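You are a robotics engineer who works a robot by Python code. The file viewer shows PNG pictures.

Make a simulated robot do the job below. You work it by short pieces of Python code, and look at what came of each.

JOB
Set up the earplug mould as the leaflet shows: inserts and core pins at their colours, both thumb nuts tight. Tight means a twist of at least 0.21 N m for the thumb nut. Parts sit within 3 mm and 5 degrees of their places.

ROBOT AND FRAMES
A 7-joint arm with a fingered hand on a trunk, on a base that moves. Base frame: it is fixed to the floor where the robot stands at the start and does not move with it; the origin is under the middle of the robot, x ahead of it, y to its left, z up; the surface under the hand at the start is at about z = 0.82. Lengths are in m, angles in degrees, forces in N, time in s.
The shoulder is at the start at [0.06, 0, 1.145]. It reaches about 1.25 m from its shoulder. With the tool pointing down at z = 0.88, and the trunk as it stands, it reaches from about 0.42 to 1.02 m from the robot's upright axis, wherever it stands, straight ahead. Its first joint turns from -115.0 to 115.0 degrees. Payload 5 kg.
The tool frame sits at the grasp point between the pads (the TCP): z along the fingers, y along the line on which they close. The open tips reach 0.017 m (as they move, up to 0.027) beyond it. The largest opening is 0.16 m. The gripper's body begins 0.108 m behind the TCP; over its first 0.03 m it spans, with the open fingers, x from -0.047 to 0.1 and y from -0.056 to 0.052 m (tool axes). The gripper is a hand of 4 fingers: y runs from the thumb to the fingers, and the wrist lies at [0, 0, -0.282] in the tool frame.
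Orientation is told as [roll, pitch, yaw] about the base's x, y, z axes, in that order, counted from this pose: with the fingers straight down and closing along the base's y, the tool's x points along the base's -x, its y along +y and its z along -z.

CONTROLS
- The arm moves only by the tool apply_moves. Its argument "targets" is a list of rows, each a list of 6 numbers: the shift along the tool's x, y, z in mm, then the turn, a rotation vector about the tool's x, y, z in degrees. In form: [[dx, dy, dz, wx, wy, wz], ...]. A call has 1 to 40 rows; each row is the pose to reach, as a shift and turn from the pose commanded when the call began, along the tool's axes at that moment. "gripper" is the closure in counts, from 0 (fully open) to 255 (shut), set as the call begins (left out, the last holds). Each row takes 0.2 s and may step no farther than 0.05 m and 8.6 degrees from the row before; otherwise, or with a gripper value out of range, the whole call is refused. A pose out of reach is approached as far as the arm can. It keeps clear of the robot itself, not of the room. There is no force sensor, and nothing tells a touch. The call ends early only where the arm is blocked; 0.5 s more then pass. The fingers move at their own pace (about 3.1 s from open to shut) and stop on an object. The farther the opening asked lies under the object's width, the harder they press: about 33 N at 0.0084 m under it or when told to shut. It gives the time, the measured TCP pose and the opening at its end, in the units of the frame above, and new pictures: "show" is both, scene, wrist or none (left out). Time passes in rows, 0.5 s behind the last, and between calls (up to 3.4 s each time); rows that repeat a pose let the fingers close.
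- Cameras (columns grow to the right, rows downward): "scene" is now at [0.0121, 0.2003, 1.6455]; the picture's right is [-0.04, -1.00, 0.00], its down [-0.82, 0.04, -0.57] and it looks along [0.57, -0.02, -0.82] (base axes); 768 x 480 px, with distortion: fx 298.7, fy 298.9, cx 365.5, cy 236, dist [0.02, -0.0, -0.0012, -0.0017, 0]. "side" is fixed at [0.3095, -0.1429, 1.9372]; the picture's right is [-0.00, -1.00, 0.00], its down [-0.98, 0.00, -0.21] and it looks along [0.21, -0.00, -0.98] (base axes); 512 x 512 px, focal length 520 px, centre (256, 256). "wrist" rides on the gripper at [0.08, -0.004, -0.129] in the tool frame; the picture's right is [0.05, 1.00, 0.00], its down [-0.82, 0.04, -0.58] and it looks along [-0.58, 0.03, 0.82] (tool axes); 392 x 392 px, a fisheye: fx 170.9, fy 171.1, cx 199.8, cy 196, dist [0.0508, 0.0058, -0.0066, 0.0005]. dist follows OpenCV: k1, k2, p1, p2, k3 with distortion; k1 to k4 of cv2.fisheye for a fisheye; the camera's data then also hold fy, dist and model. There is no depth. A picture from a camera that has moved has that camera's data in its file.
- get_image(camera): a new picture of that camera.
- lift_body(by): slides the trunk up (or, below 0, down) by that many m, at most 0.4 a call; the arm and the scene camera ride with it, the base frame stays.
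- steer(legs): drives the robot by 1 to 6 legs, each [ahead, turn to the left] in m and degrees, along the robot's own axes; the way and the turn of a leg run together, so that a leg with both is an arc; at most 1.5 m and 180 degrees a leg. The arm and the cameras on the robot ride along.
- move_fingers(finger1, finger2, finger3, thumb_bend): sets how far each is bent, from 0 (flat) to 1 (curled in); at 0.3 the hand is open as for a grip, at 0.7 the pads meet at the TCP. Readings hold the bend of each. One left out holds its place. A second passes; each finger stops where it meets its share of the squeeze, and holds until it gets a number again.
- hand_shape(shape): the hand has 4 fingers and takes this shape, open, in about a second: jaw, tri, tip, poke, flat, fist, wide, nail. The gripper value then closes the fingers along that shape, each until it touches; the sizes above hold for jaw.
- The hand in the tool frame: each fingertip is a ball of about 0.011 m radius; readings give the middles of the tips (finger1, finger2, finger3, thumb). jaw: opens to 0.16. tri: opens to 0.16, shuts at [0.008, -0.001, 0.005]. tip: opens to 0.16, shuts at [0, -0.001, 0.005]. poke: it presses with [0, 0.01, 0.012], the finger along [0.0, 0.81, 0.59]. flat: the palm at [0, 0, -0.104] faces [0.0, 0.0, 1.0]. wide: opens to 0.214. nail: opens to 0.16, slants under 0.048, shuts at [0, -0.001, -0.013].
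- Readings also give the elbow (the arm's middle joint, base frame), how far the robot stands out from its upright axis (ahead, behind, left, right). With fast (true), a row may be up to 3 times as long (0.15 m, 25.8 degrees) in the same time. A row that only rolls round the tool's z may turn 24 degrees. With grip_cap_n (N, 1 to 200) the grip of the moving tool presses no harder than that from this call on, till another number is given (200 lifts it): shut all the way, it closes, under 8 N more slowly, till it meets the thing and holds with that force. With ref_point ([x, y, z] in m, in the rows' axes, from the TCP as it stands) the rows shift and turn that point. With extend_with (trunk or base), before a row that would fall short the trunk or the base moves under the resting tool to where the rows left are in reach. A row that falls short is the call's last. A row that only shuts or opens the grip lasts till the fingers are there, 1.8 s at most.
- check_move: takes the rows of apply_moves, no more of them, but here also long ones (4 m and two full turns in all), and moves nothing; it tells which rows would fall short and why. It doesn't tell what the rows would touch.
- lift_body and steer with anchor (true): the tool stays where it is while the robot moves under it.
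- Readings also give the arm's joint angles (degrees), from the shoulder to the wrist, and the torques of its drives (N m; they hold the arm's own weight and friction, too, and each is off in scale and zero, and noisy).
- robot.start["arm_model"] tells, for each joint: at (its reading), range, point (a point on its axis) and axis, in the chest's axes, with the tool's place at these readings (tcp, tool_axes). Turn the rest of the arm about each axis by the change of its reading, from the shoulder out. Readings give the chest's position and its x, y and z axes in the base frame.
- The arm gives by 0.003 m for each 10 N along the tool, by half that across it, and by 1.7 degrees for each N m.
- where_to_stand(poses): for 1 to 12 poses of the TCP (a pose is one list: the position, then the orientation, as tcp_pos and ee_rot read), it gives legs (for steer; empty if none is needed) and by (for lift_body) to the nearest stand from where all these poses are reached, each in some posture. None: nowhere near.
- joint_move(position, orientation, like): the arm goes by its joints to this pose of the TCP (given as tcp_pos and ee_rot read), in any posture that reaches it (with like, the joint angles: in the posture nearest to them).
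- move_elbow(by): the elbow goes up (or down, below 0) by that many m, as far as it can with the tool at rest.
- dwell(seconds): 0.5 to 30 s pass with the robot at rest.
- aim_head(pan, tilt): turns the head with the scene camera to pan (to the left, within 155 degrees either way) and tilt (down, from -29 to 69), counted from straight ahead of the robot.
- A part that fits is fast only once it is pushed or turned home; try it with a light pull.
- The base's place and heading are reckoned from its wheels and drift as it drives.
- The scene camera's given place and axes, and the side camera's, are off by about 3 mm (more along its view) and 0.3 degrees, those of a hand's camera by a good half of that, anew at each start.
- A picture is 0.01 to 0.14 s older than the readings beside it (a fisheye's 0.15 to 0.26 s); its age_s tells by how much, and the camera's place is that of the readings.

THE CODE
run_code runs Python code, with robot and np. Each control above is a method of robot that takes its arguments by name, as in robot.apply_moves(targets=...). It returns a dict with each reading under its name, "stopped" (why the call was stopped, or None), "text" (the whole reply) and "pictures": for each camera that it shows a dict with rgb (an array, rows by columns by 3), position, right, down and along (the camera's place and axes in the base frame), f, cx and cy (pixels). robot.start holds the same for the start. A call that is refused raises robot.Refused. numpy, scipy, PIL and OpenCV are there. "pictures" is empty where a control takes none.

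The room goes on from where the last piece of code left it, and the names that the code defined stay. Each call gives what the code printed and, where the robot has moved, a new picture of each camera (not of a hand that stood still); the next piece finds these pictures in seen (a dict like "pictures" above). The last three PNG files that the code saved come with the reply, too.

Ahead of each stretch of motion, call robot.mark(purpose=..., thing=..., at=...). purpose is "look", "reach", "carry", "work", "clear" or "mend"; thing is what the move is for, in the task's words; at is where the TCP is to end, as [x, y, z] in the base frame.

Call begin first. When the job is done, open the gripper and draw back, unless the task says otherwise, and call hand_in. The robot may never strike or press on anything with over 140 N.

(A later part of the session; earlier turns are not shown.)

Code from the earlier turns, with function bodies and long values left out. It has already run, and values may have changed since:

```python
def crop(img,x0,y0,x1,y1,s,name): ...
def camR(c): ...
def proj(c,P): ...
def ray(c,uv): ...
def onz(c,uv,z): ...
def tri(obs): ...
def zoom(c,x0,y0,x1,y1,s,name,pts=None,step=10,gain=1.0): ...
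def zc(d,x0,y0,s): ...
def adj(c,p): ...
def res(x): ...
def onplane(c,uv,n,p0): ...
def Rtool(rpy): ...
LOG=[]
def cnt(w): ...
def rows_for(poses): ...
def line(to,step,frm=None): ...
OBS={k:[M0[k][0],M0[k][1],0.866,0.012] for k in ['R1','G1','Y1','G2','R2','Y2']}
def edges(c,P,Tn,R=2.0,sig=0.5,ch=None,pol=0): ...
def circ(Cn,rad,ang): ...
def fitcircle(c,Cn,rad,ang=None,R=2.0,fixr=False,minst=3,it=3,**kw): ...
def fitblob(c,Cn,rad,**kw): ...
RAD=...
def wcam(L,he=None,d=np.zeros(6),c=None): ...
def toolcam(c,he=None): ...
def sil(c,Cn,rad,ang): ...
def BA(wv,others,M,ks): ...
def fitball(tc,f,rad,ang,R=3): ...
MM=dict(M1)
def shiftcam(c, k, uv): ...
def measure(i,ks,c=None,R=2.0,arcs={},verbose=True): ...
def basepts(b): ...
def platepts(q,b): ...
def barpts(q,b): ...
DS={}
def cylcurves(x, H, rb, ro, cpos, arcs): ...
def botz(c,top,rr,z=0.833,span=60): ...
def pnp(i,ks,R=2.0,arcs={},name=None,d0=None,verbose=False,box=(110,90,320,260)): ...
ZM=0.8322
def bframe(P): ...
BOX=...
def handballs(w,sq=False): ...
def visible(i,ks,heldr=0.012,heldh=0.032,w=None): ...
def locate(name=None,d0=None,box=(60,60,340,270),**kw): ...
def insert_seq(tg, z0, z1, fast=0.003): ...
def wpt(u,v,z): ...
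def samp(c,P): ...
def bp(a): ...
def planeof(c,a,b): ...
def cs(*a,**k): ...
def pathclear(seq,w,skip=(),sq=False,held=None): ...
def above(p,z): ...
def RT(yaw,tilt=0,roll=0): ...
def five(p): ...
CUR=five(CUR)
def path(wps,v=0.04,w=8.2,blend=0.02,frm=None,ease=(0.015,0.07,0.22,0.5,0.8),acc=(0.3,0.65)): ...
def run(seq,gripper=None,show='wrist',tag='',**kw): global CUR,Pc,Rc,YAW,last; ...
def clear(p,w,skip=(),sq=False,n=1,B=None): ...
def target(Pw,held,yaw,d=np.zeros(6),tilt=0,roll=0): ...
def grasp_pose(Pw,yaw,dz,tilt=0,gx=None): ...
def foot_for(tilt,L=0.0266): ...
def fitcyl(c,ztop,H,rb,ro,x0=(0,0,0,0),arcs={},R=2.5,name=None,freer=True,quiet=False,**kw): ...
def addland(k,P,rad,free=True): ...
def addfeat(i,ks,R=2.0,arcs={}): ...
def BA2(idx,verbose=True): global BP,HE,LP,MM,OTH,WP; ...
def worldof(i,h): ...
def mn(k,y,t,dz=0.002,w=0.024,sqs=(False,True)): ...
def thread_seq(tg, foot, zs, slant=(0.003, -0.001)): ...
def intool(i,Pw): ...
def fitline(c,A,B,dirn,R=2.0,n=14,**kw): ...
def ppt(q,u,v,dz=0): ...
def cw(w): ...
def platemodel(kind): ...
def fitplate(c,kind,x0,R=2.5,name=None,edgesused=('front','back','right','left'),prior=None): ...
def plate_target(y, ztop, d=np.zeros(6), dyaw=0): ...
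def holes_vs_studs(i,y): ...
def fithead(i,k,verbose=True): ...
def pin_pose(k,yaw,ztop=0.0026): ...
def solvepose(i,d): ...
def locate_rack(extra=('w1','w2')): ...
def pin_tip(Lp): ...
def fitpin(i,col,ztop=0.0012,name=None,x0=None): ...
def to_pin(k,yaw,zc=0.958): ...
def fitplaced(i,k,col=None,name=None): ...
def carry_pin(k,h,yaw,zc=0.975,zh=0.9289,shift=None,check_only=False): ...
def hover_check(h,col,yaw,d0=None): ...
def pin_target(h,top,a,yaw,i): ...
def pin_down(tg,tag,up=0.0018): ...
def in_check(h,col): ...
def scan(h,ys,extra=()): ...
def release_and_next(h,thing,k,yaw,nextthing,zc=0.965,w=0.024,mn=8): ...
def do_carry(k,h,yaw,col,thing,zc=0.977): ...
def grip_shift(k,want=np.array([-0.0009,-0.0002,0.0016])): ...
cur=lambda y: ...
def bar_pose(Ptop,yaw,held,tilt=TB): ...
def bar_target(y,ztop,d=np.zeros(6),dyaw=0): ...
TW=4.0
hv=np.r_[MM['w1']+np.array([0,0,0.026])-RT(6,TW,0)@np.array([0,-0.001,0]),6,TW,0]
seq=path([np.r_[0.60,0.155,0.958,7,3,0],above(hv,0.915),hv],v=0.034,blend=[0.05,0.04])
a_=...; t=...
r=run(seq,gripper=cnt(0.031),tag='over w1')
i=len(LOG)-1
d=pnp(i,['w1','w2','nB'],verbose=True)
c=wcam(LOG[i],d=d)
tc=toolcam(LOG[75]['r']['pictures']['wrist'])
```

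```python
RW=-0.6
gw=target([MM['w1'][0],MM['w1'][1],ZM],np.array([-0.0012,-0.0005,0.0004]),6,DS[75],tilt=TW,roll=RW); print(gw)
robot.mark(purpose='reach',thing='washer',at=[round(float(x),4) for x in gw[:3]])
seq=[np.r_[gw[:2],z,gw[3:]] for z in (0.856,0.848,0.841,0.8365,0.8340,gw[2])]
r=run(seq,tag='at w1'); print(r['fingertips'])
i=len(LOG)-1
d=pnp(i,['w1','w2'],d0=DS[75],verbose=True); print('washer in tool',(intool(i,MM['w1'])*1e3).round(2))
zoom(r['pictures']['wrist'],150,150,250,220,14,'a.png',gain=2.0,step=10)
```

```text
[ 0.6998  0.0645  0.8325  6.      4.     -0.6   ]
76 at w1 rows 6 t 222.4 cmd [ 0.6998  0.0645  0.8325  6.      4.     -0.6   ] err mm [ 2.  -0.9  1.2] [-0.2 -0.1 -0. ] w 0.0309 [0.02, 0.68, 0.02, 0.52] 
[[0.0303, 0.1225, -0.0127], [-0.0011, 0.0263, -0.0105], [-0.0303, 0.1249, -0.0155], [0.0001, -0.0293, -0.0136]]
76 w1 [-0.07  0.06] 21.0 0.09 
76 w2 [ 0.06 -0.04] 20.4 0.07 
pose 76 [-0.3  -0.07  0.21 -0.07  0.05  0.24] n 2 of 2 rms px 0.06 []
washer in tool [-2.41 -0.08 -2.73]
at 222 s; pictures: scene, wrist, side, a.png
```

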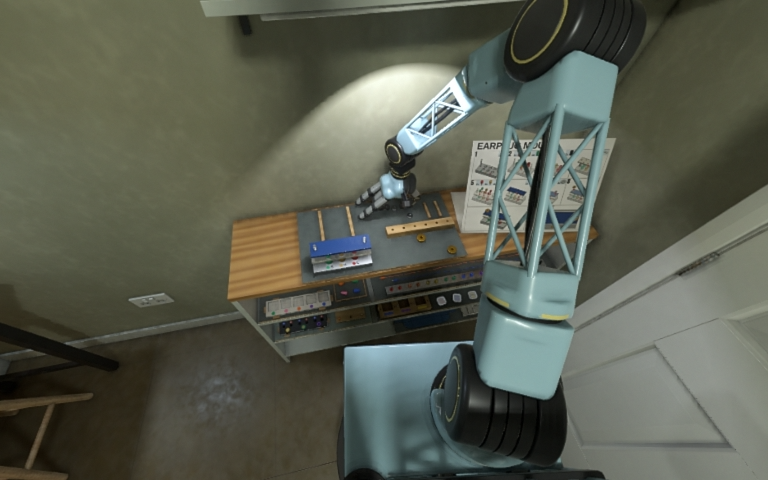

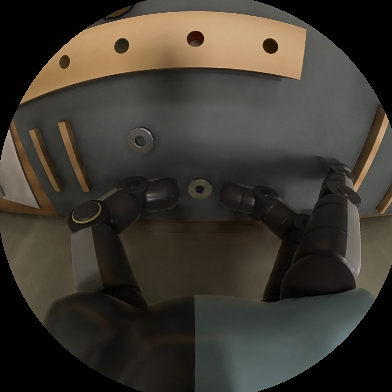

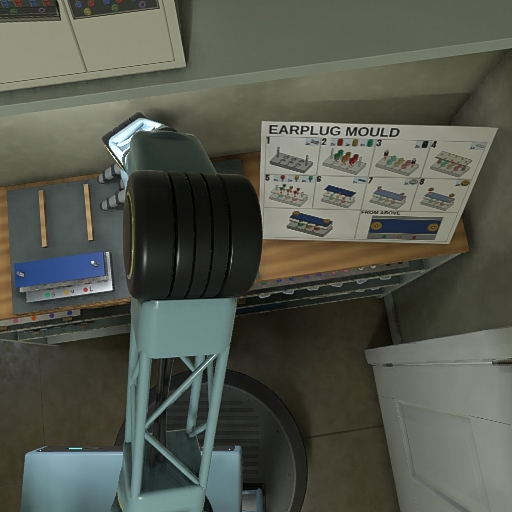

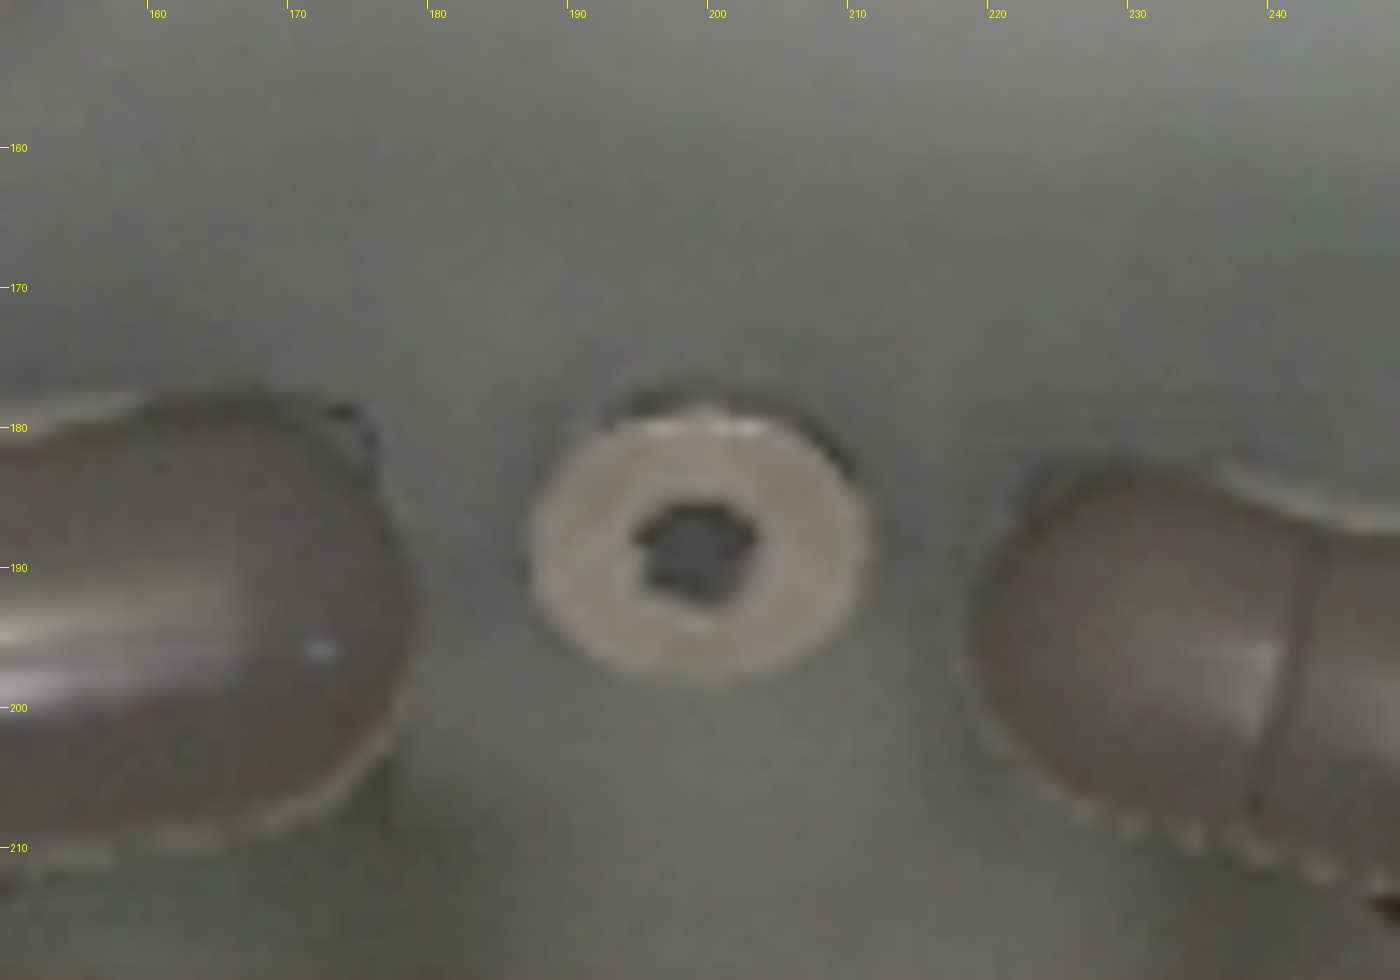

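```python
robot.mark(purpose='carry',thing='washer',at=[round(float(x),4) for x in MM['sLt']])
g=CUR.copy()
seq=[g,g]+[g+np.r_[0,0,dz,0,0,0] for dz in(0.008,0.016,0.024)]
r=run(seq,gripper=255,grip_cap_n=5,tag='lift w1'); print(r['fingertips'])
zoom(r['pictures']['wrist'],150,150,250,220,14,'a.png',gain=2.0,step=10)
```

```text
77 lift w1 rows 5 t 225.2 cmd [ 0.6998  0.0645  0.8565  6.      4.     -0.6   ] err mm [ 1.7 -0.8  1. ] [-0.2 -0.2 -0.1] w 0.0 [0.16, 0.76, 0.18, 0.86] 
[[0.0305, 0.1059, 0.0001], [-0.0005, 0.0075, -0.0123], [-0.0301, 0.1058, -0.0012], [0.0003, -0.0129, -0.0142]]
at 225 s; pictures: scene, wrist, side, a.png
```

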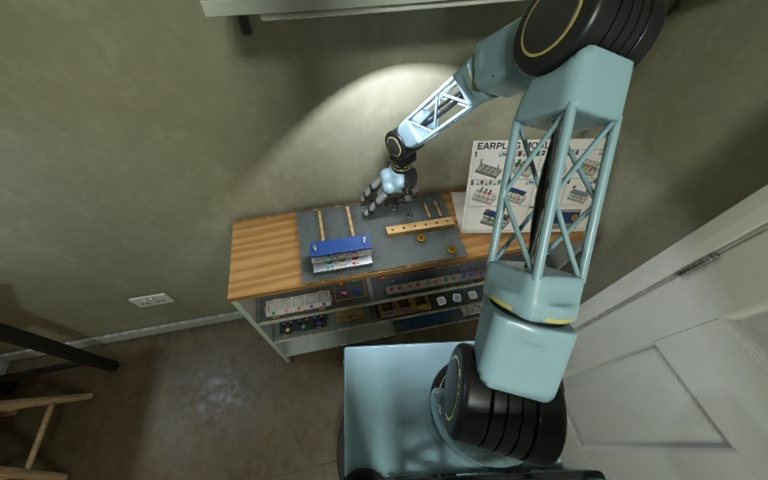

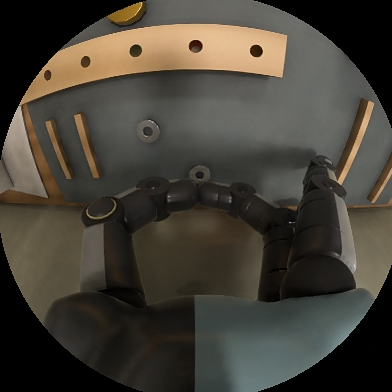

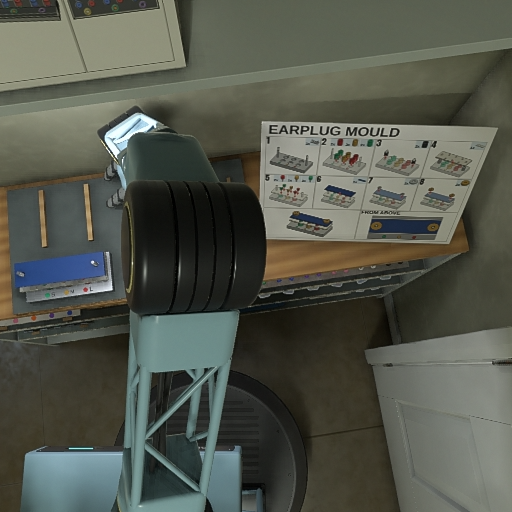

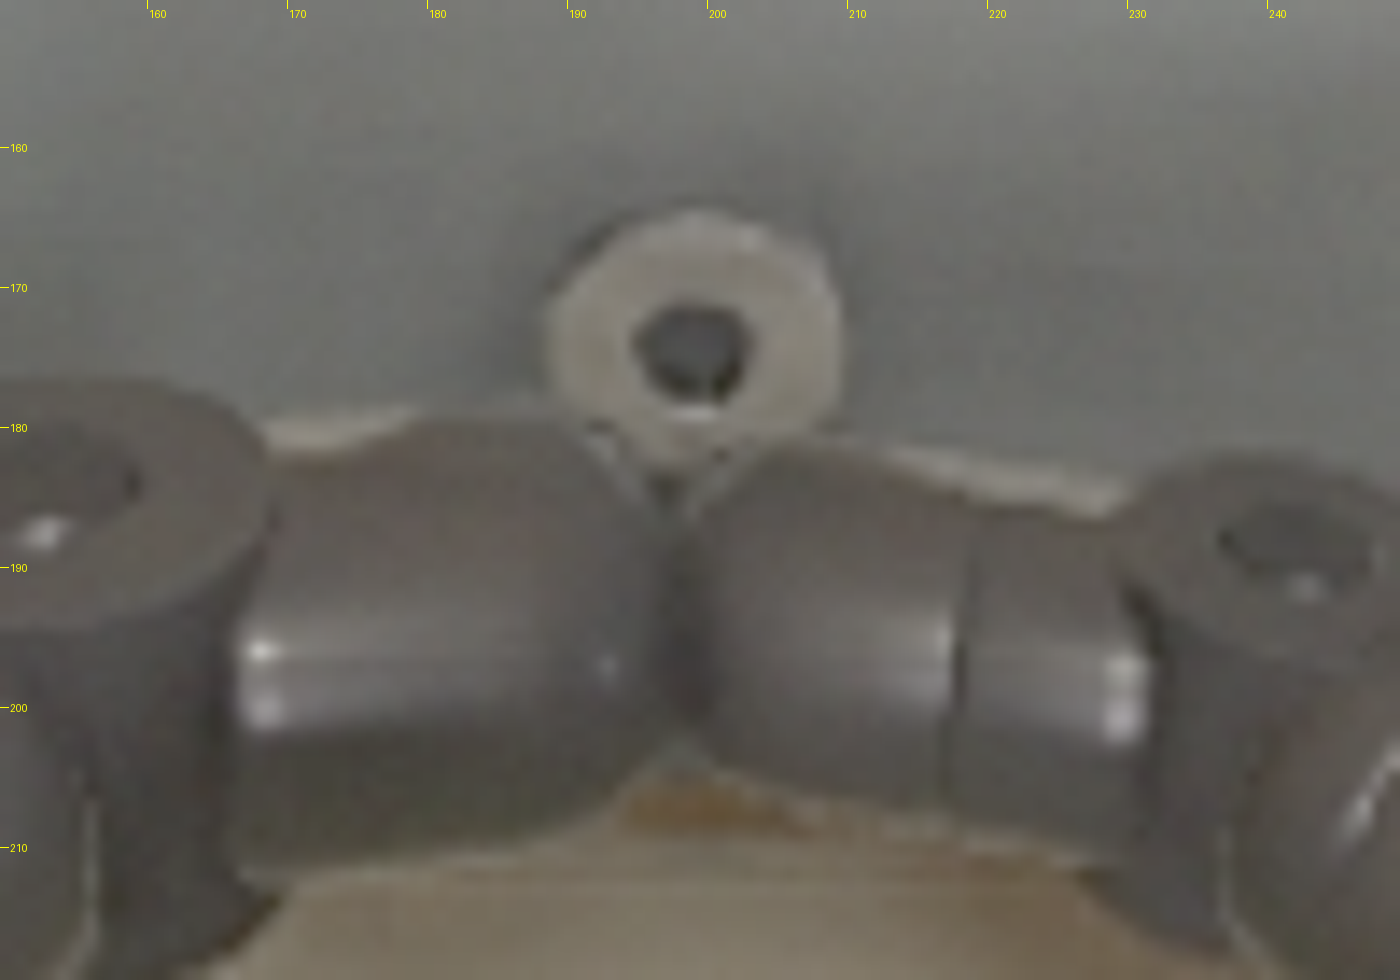

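```python
i=77; d=pnp(i,['w2'],d0=np.array([0,0,0.0003,0,0,0.004])); c=wcam(LOG[i],d=d)
P0=onz(c,np.array([[199.0,174.3]]),0.8356)
P,rr,e,uv=fitcircle(c,P0,0.0105,ang=np.r_[np.arange(90,271,10.)]+6); print(((P-MM['w1'])*1e3).round(2),rr,e)
P2,rr,e,uv2=fitcircle(c,P0,0.0042); print(((P2-MM['w1'])*1e3).round(2),rr,e)
zoom(c,170,150,230,200,18,'a.png',pts=np.vstack([uv,uv2]),gain=2.0,step=10)
for j in (75,76,77): print(LOG[j]['r']['joint torques'],LOG[j]['r']['tcp_pos'],LOG[j]['r']['ee_rot'])
zoom(seen['scene'],345,130,445,230,10,'b.png',gain=1.4,step=20)
```

```text
pose 77 [-0.32 -0.04 -0.19  0.01  0.   -0.02] n 1 of 1 rms px 0.01 []
[-0.59  0.03 -0.02] 0.010156345558407765 0.1490068494106083
[ 0.2  -0.2  -0.02] 0.004209661678360618 0.11127750308576358
[0.05, -36.15, 8.26, -10.71, 0.06, -0.07, -0.1] [0.7031, 0.0664, 0.8618] [0.0, -4.1, 6.1]
[-0.13, -37.52, 7.77, -10.84, 0.14, 0.05, -0.26] [0.7018, 0.0636, 0.8337] [0.4, -4.1, 6.0]
[0.17, -35.2, 8.46, -10.39, 0.15, -0.02, -0.23] [0.7015, 0.0637, 0.8575] [0.4, -4.2, 5.9]
at 225 s; pictures: a.png, b.png
```

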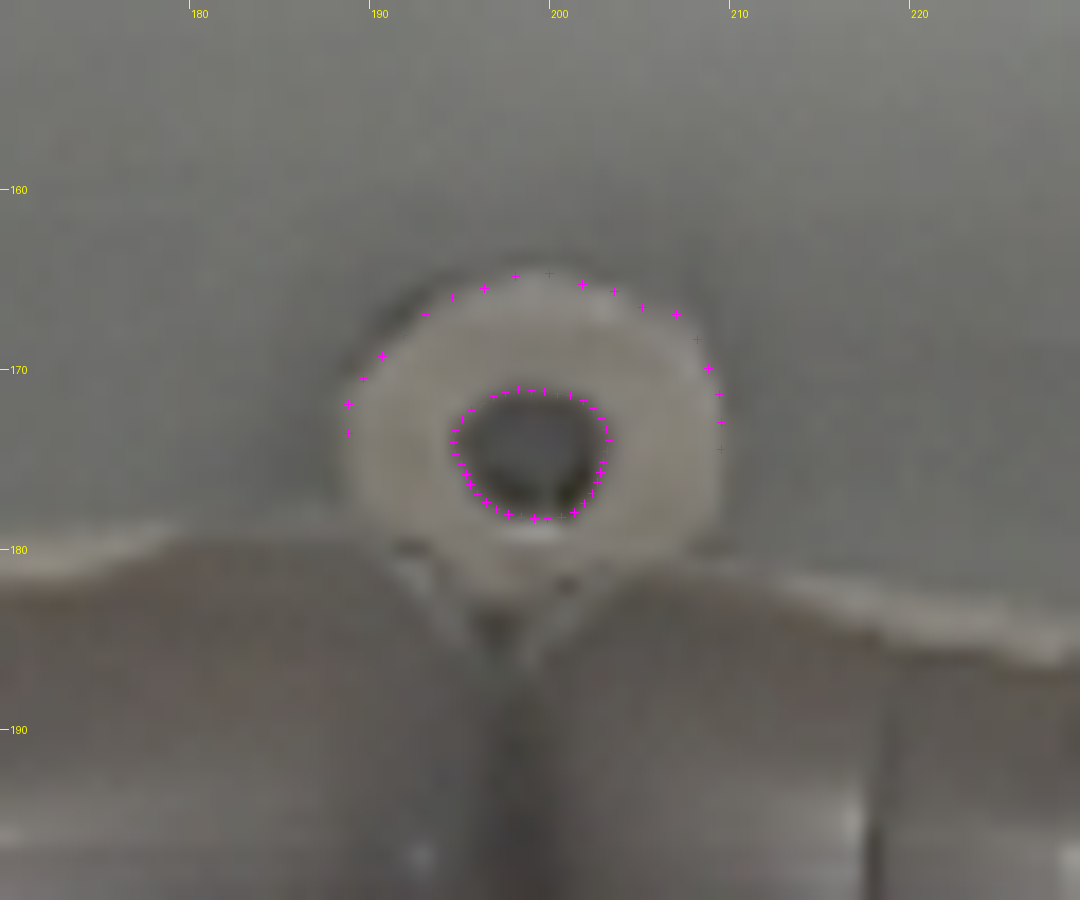

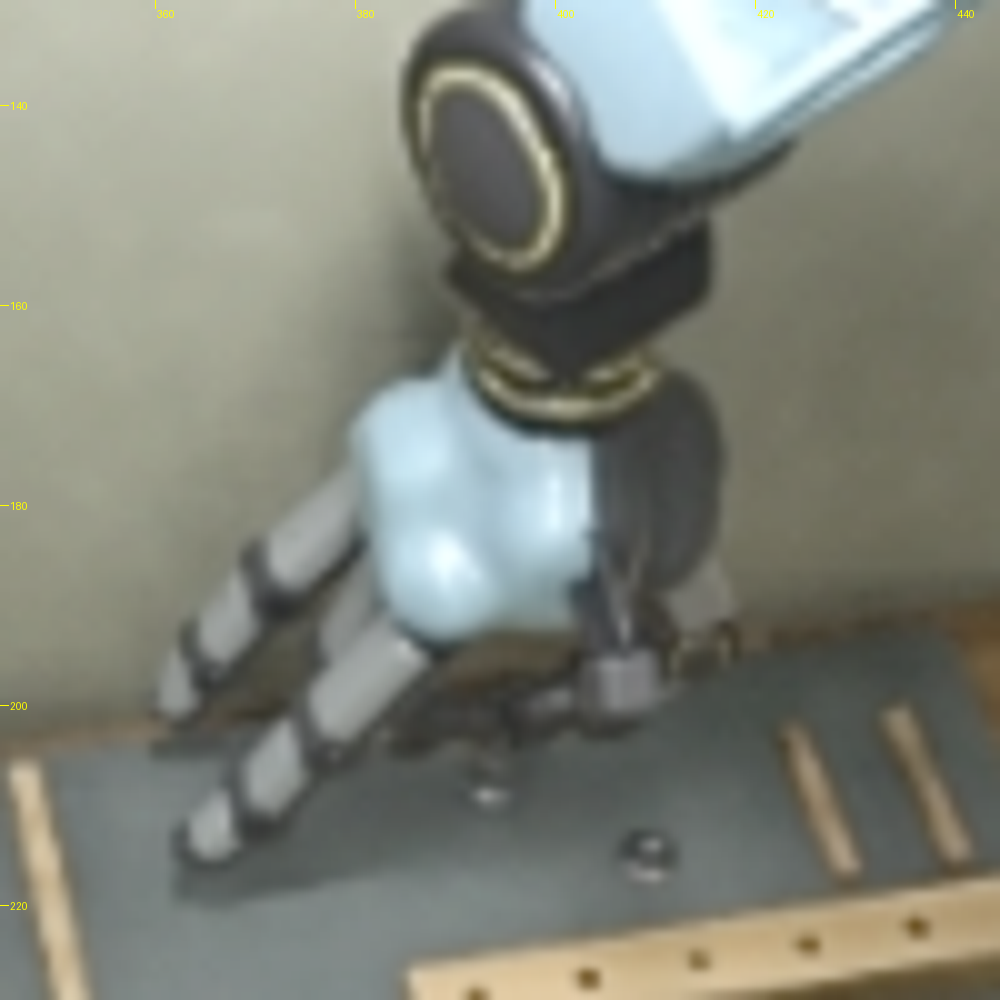

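```python
gw=np.r_[0.7008,0.0648,0.8300,6,2,0]
robot.mark(purpose='mend',thing='washer',at=[round(float(x),4) for x in gw[:3]])
zs=(0.854,0.849,0.843,0.8375,0.8335,0.8310,0.8300)
seq=[np.r_[gw[:2],z,CUR[3:]+(gw-CUR)[3:]*min(1,(k+1)/3)] for k,z in enumerate(zs)]
r=run(seq,gripper=cnt(0.031),tag='at w1 again'); print(r['fingertips'],r['joint torques'])
i=len(LOG)-1
d=pnp(i,['w1','w2'],d0=DS[76],verbose=True); print('washer in tool',(intool(i,MM['w1'])*1e3).round(2))
zoom(r['pictures']['wrist'],150,150,250,220,14,'a.png',gain=2.0,step=10)
```

```text
78 at w1 again rows 7 t 227.0 cmd [0.7008 0.0648 0.83   6.     2.     0.    ] err mm [ 1.5 -1.  -0.2] [-0.2 -0.1 -0. ] w 0.0304 [0.02, 0.67, 0.02, 0.52] 
[[0.0302, 0.121, -0.0125], [-0.0002, 0.0258, -0.011], [-0.0298, 0.1245, -0.0149], [0.0003, -0.0274, -0.0134]] [0.29, -36.84, 8.09, -10.44, 0.09, 0.0, -0.28]
78 w1 [-0.04  0.02] 20.9 0.07 
78 w2 [ 0.03 -0.03] 20.4 0.08 
pose 78 [ 0.39  0.24  0.77 -0.04  0.03  0.12] n 2 of 2 rms px 0.03 []
washer in tool [-0.66 -0.57 -4.84]
at 227 s; pictures: scene, wrist, side, a.png
```

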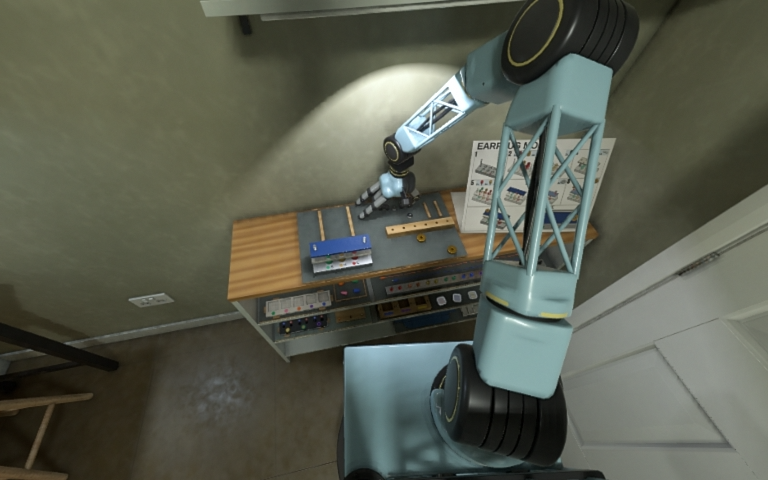

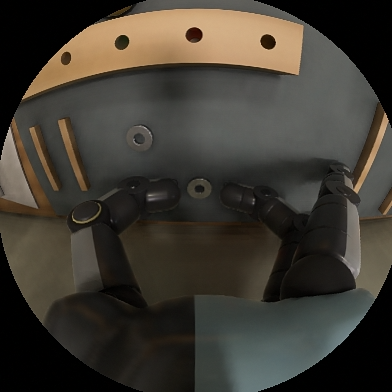

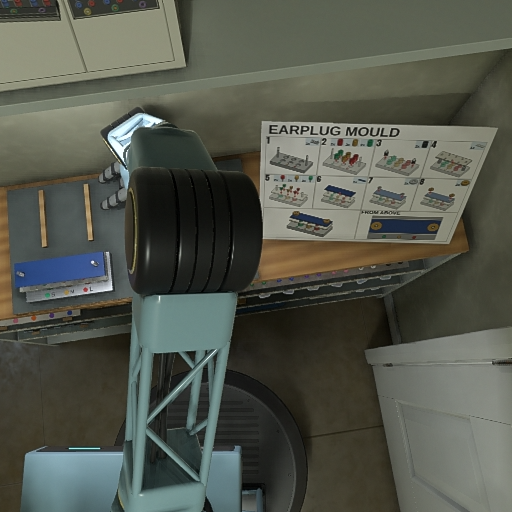

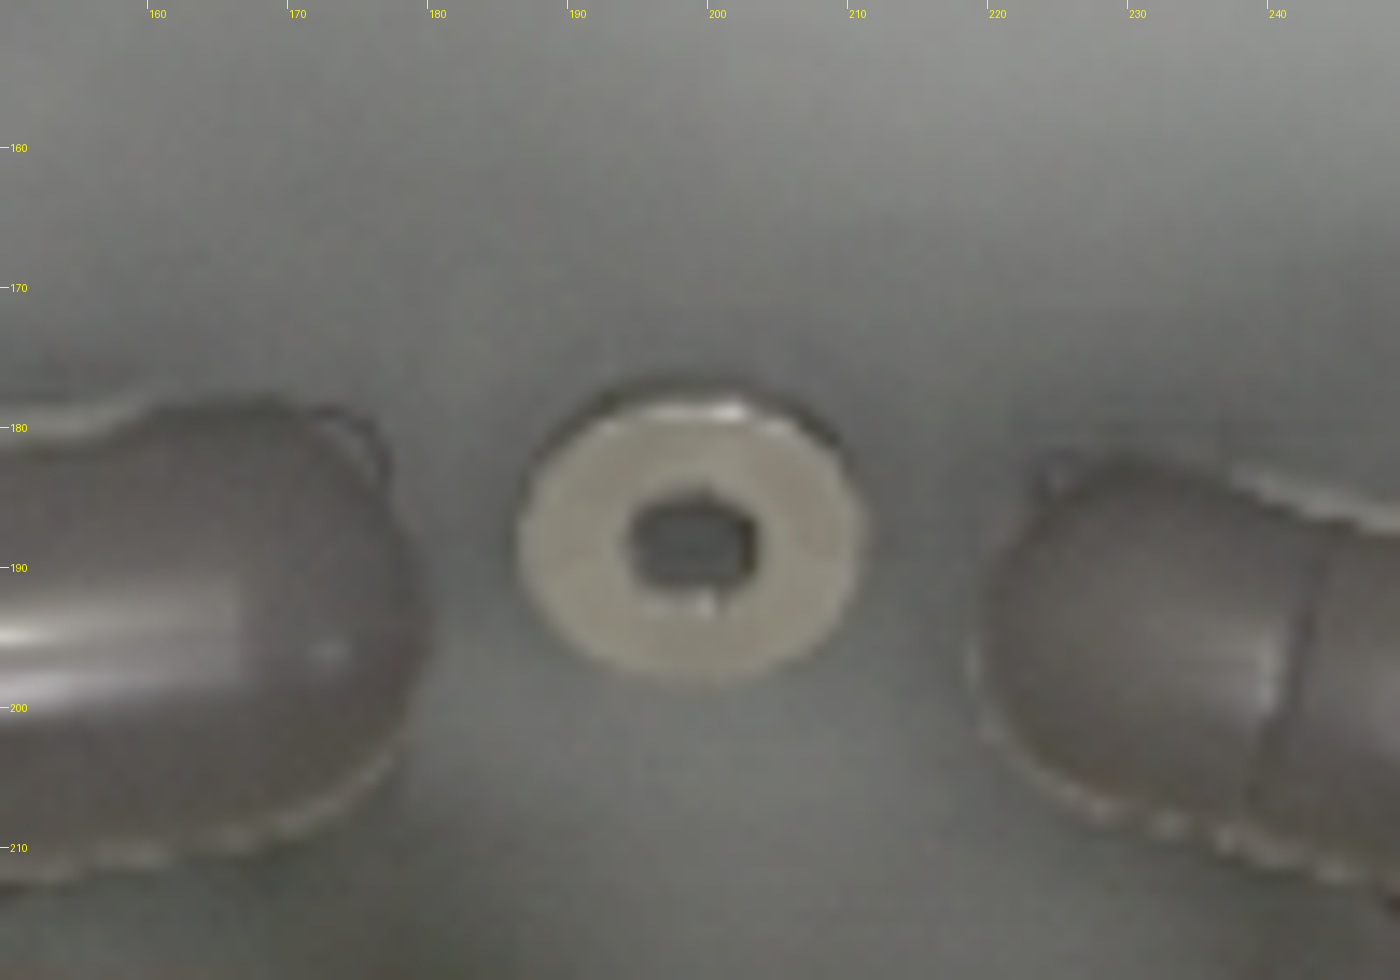

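```python
seq=[above(CUR,z) for z in (0.8282,0.8270)]
r=run(seq,tag='on mat'); print(r['fingertips'],r['joint torques'])
i=len(LOG)-1
d=pnp(i,['w1','w2'],d0=DS[78],verbose=True); print('washer in tool',(intool(i,MM['w1'])*1e3).round(2))
zoom(r['pictures']['wrist'],150,150,250,220,14,'a.png',gain=2.0,step=10)
```

```text
79 on mat rows 2 t 227.6 cmd [0.7008 0.0648 0.827  6.     2.     0.    ] err mm [0.2 0.2 0.5] [-0.1 -0.2 -0. ] w 0.0309 [0.02, 0.68, 0.02, 0.52] 
[[0.0302, 0.121, -0.0125], [0.0004, 0.0256, -0.0119], [-0.0298, 0.1245, -0.0149], [0.0003, -0.0274, -0.0134]] [0.85, -35.06, 7.67, -9.51, -0.03, 0.15, -0.31]
79 w1 [-0.04  0.01] 20.9 0.07 
79 w2 [ 0.05 -0.01] 20.4 0.09 
pose 79 [-0.06 -0.36  1.66 -0.03  0.03  0.1 ] n 2 of 2 rms px 0.03 []
washer in tool [-1.25 -0.03 -6.92]
at 228 s; pictures: scene, wrist, side, a.png
```

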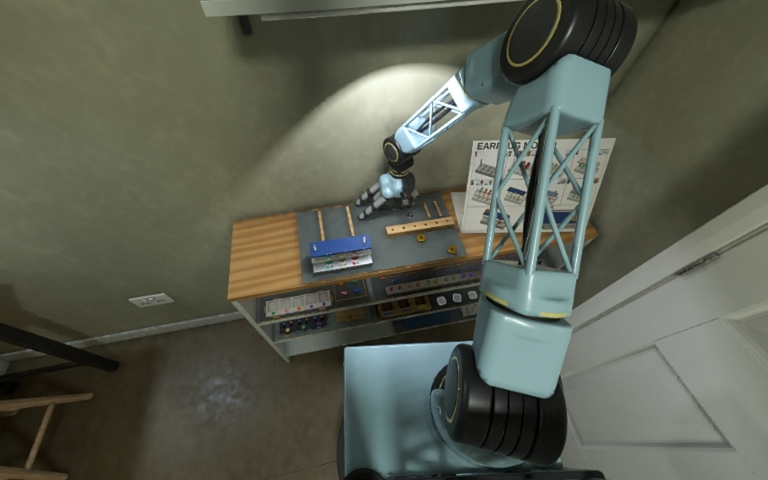

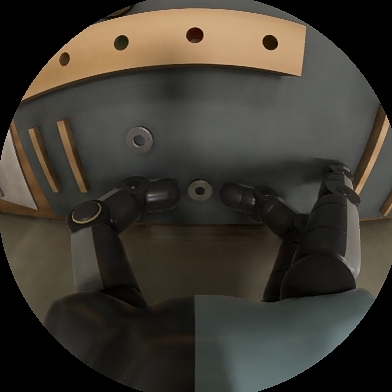

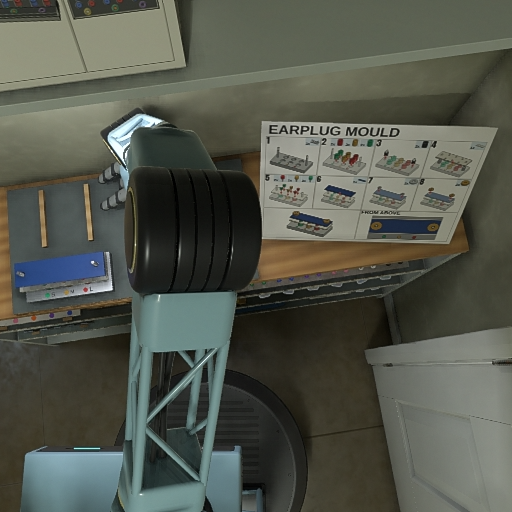

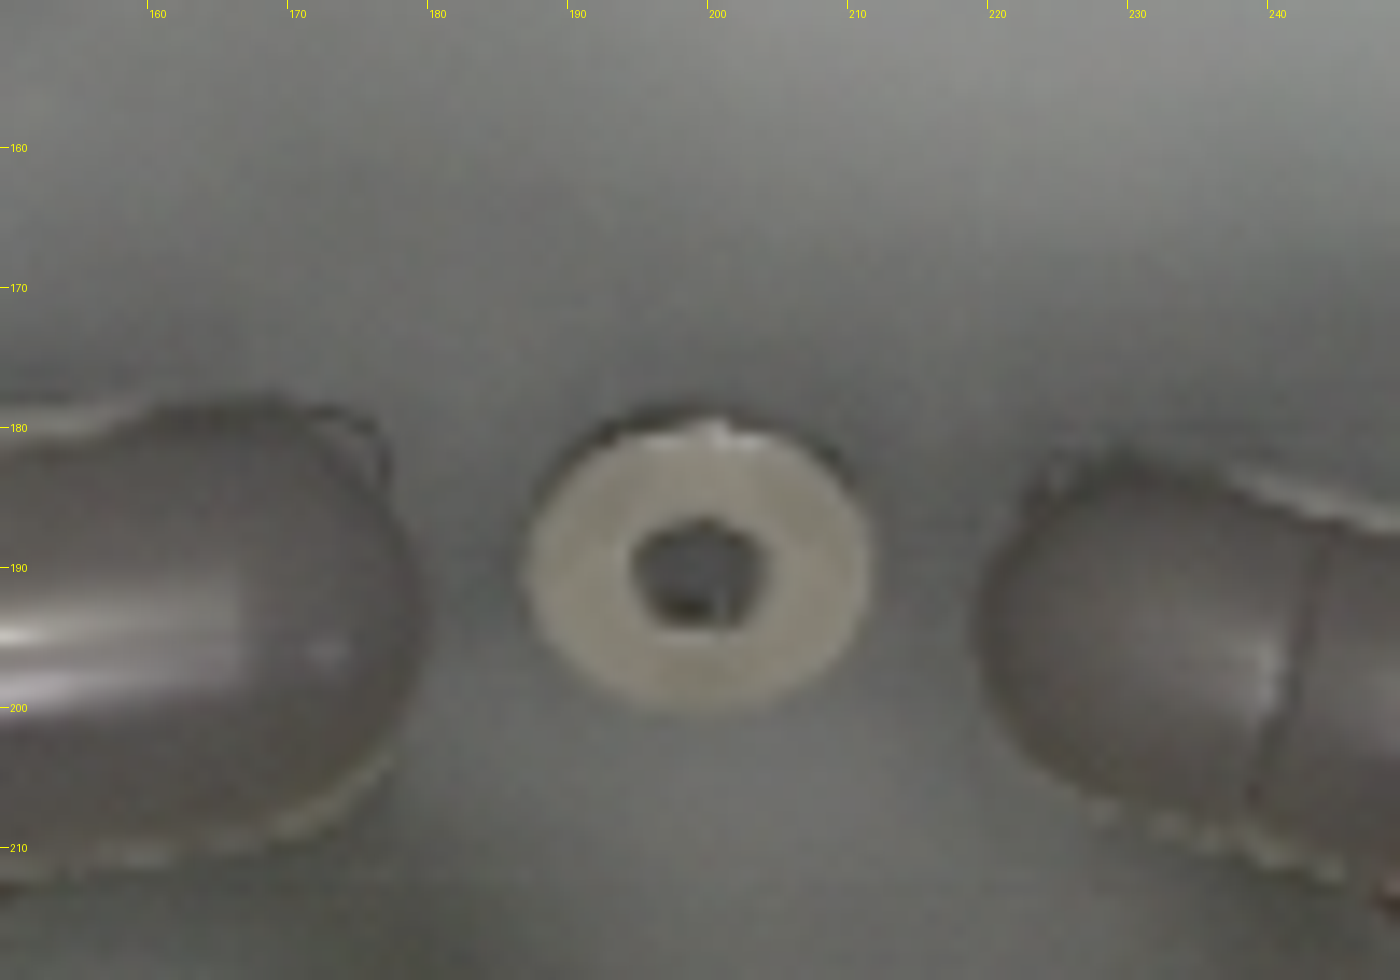

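```python
g=above(CUR,0.8261)
r=run([g]*4,gripper=255,grip_cap_n=5,tag='nip w1'); print(r['fingertips'],r['joint torques'])
i=len(LOG)-1
d=pnp(i,['w2'],d0=DS[79],verbose=True)
zoom(r['pictures']['wrist'],150,150,250,220,14,'a.png',gain=2.0,step=10)
```

```text
80 nip w1 rows 4 t 228.9 cmd [0.7008 0.0648 0.8261 6.     2.     0.    ] err mm [ 2.2 -0.6  2.6] [-0.1 -0.2 -0. ] w 0.0128 [0.04, 0.72, 0.03, 0.57] 
[[0.0302, 0.1215, -0.0109], [-0.0002, 0.0146, -0.0118], [-0.0306, 0.1226, -0.0129], [0.0001, -0.021, -0.014]] [0.72, -34.51, 7.0, -9.92, -0.07, 0.24, -0.31]
80 w2 [ 0.02 -0.02] 20.3 0.06 
pose 80 [ 0.68 -0.91  1.12 -0.02  0.03  0.07] n 1 of 1 rms px 0.02 []
at 229 s; pictures: scene, wrist, side, a.png
```

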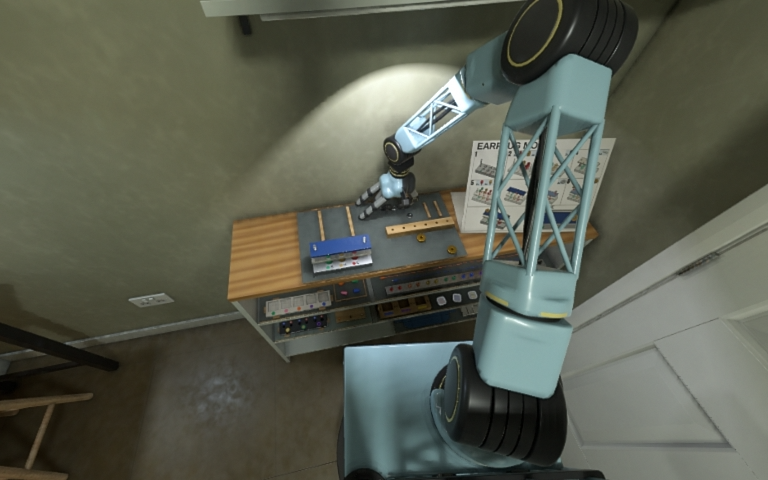

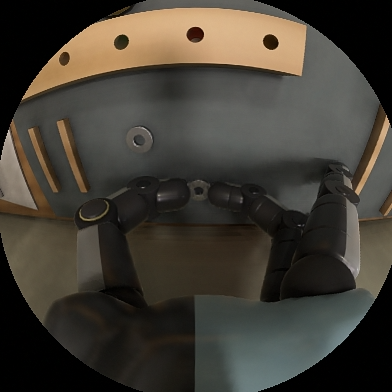

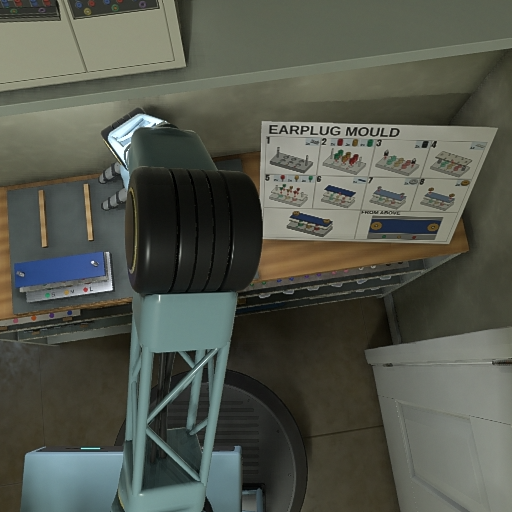

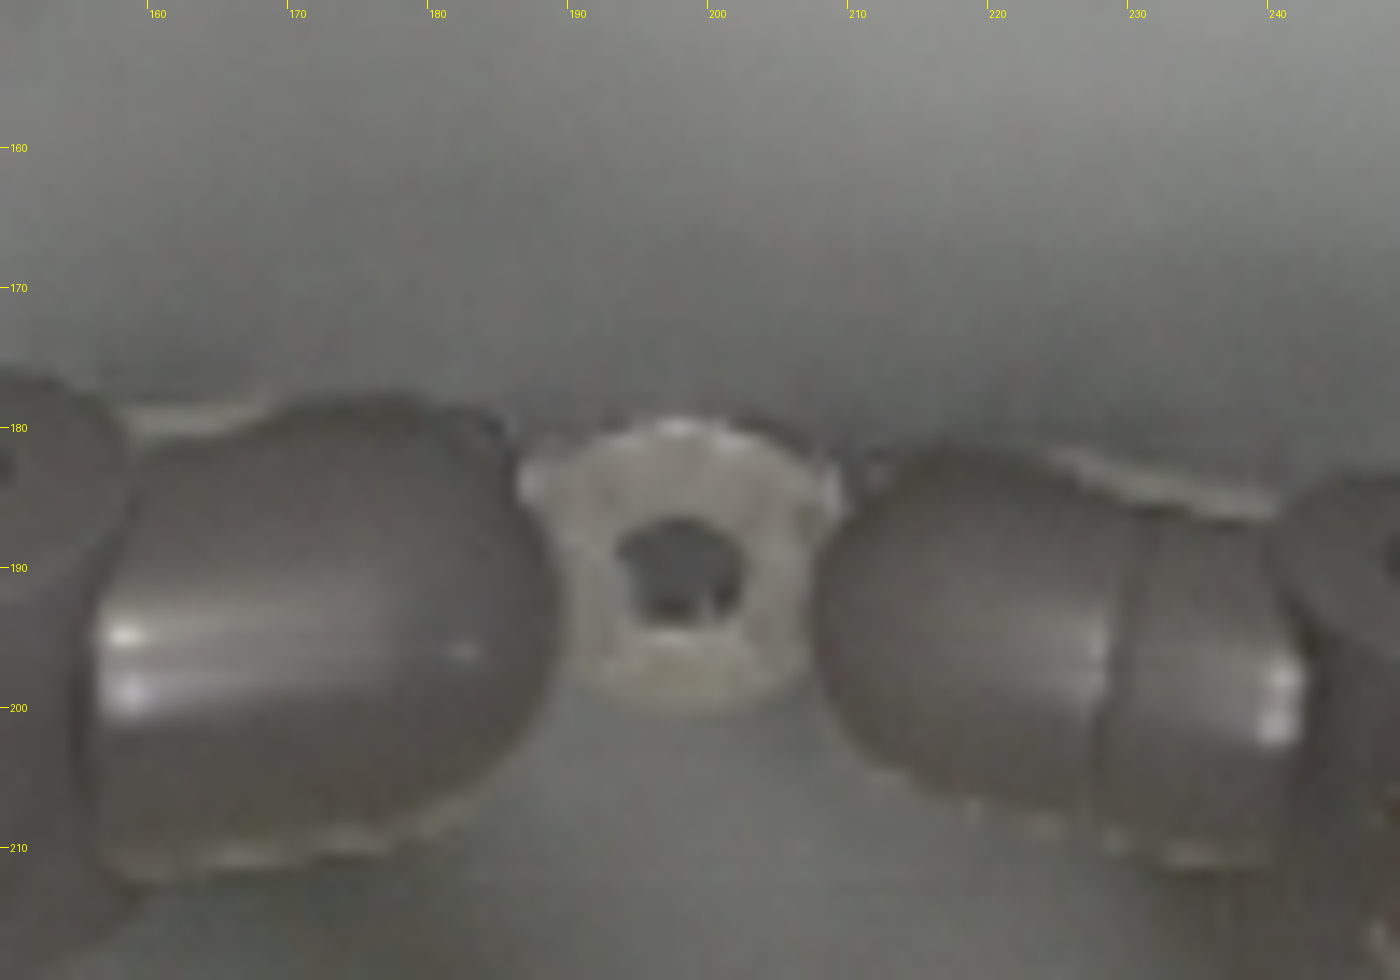

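```python
robot.mark(purpose='carry',thing='washer',at=[round(float(x),4) for x in MM['sLt']])
g=CUR.copy()
seq=[g+np.r_[0,0,dz,0,0,0] for dz in(0.006,0.014,0.022,0.030)]
r=run(seq,tag='lift w1'); print(r['fingertips'])
zoom(r['pictures']['wrist'],150,150,250,220,14,'a.png',gain=2.0,step=10)
```

```text
81 lift w1 rows 4 t 230.3 cmd [0.7008 0.0648 0.8561 6.     2.     0.    ] err mm [ 1.5 -1.  -0.3] [-0.1 -0.2 -0. ] w 0.0101 [0.12, 0.73, 0.23, 0.57] 
[[0.0298, 0.1118, -0.0029], [0.0004, 0.0153, -0.0108], [-0.0297, 0.1003, 0.0014], [0.0, -0.0193, -0.0137]]
at 230 s; pictures: scene, wrist, side, a.png
```

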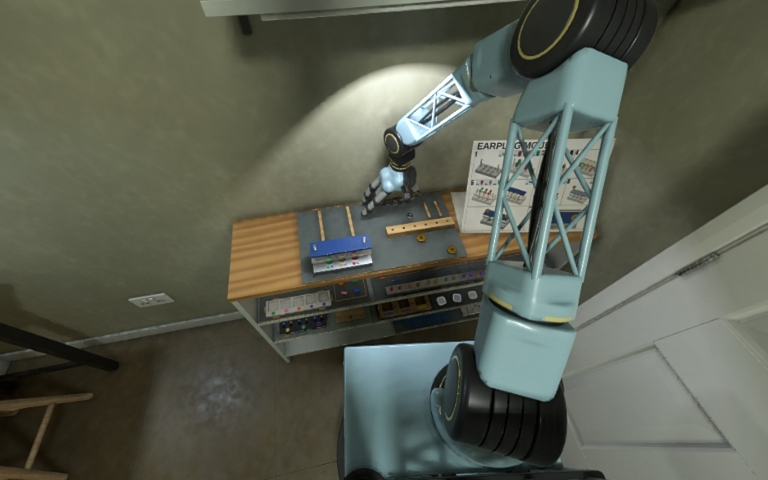

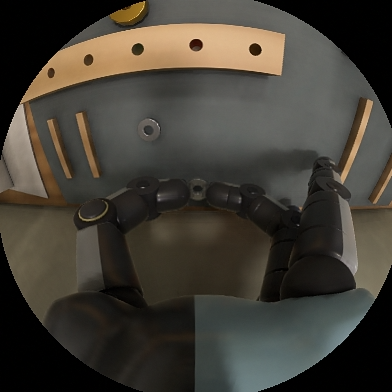

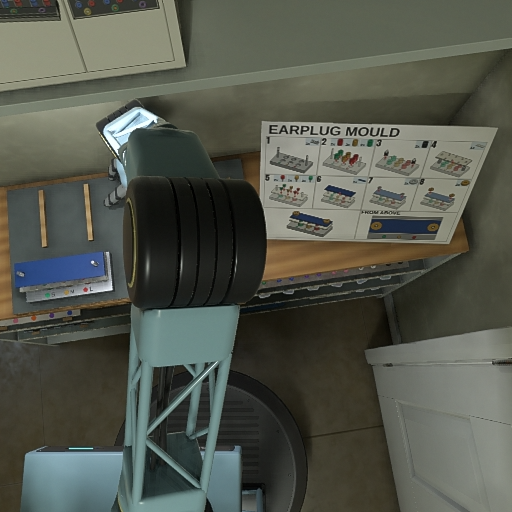

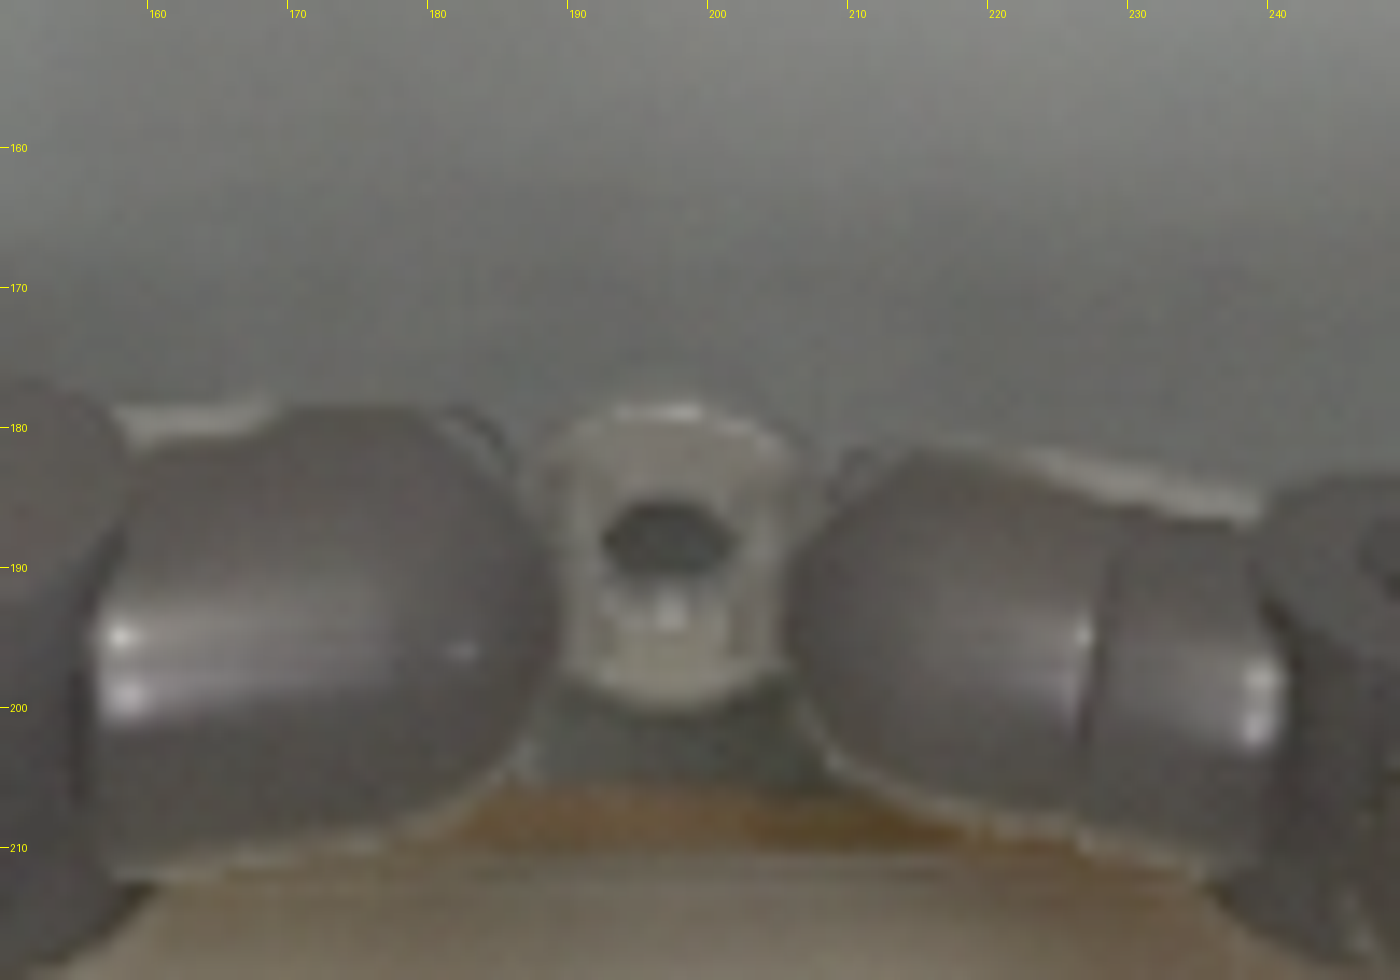

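```python
def prof(c,col0,col1,r0,r1):
    im=c['rgb'].astype(float).mean(2); return im[r0:r1,col0:col1+1].mean(1).round().astype(int)
print('rows',np.arange(174,205))
for j,cc in((76,199),(78,198),(79,199),(80,197),(81,196)):
    print(j,prof(LOG[j]['r']['pictures']['wrist'],cc,cc+1,174,205))
c=seen['wrist']; print('s ',prof(c,196,197,174,205))
ims=[robot.get_image(camera='wrist')['pictures']['wrist']['rgb'].astype(float) for _ in range(4)]
cavg=dict(c); cavg['rgb']=np.mean(ims,0).round().astype(np.uint8); print('av',prof(cavg,196,197,174,205))
zoom(cavg,180,170,215,205,28,'a.png',gain=2.2,step=5)
zoom(LOG[79]['r']['pictures']['wrist'],180,170,215,205,28,'b.png',gain=2.2,step=5)
```

```text
rows [174 175 176 177 178 179 180 181 182 183 184 185 186 187 188 189 190 191 192 193 194 195 196 197 198 199 200 201 202 203 204]
76 [41 41 37 31 33 57 73 65 65 65 68 48 15 20 21 21 20 18 20 42 68 57 54 56 52 46 43 43 43 44 44]
78 [44 44 36 30 44 90 66 68 68 73 60 36 20 25 25 23 27 27 50 70 65 64 63 65 59 53 52 51 52 52 50]
79 [40 39 39 37 30 25 58 76 72 69 68 68 58 24 20 24 23 24 19 12 25 68 62 56 55 56 52 48 46 46 48]
80 [43 42 41 42 41 48 94 67 63 63 60 61 52 24 23 24 24 25 21 16 33 85 69 59 58 60 54 48 47 46 48]
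81 [42 41 44 46 52 74 54 54 54 53 52 36 16 18 20 19 20 33 48 63 71 57 60 59 62 54 34 20 22 22 23]
s  [46 45 48 52 58 82 60 60 58 59 57 41 20 21 22 23 22 36 52 69 78 63 64 65 68 59 38 22 25 26 25]
av [44 42 46 49 54 78 57 56 56 55 54 39 18 20 20 21 20 34 49 66 74 60 61 62 65 56 35 21 23 24 24]
at 230 s; pictures: a.png, b.png
```

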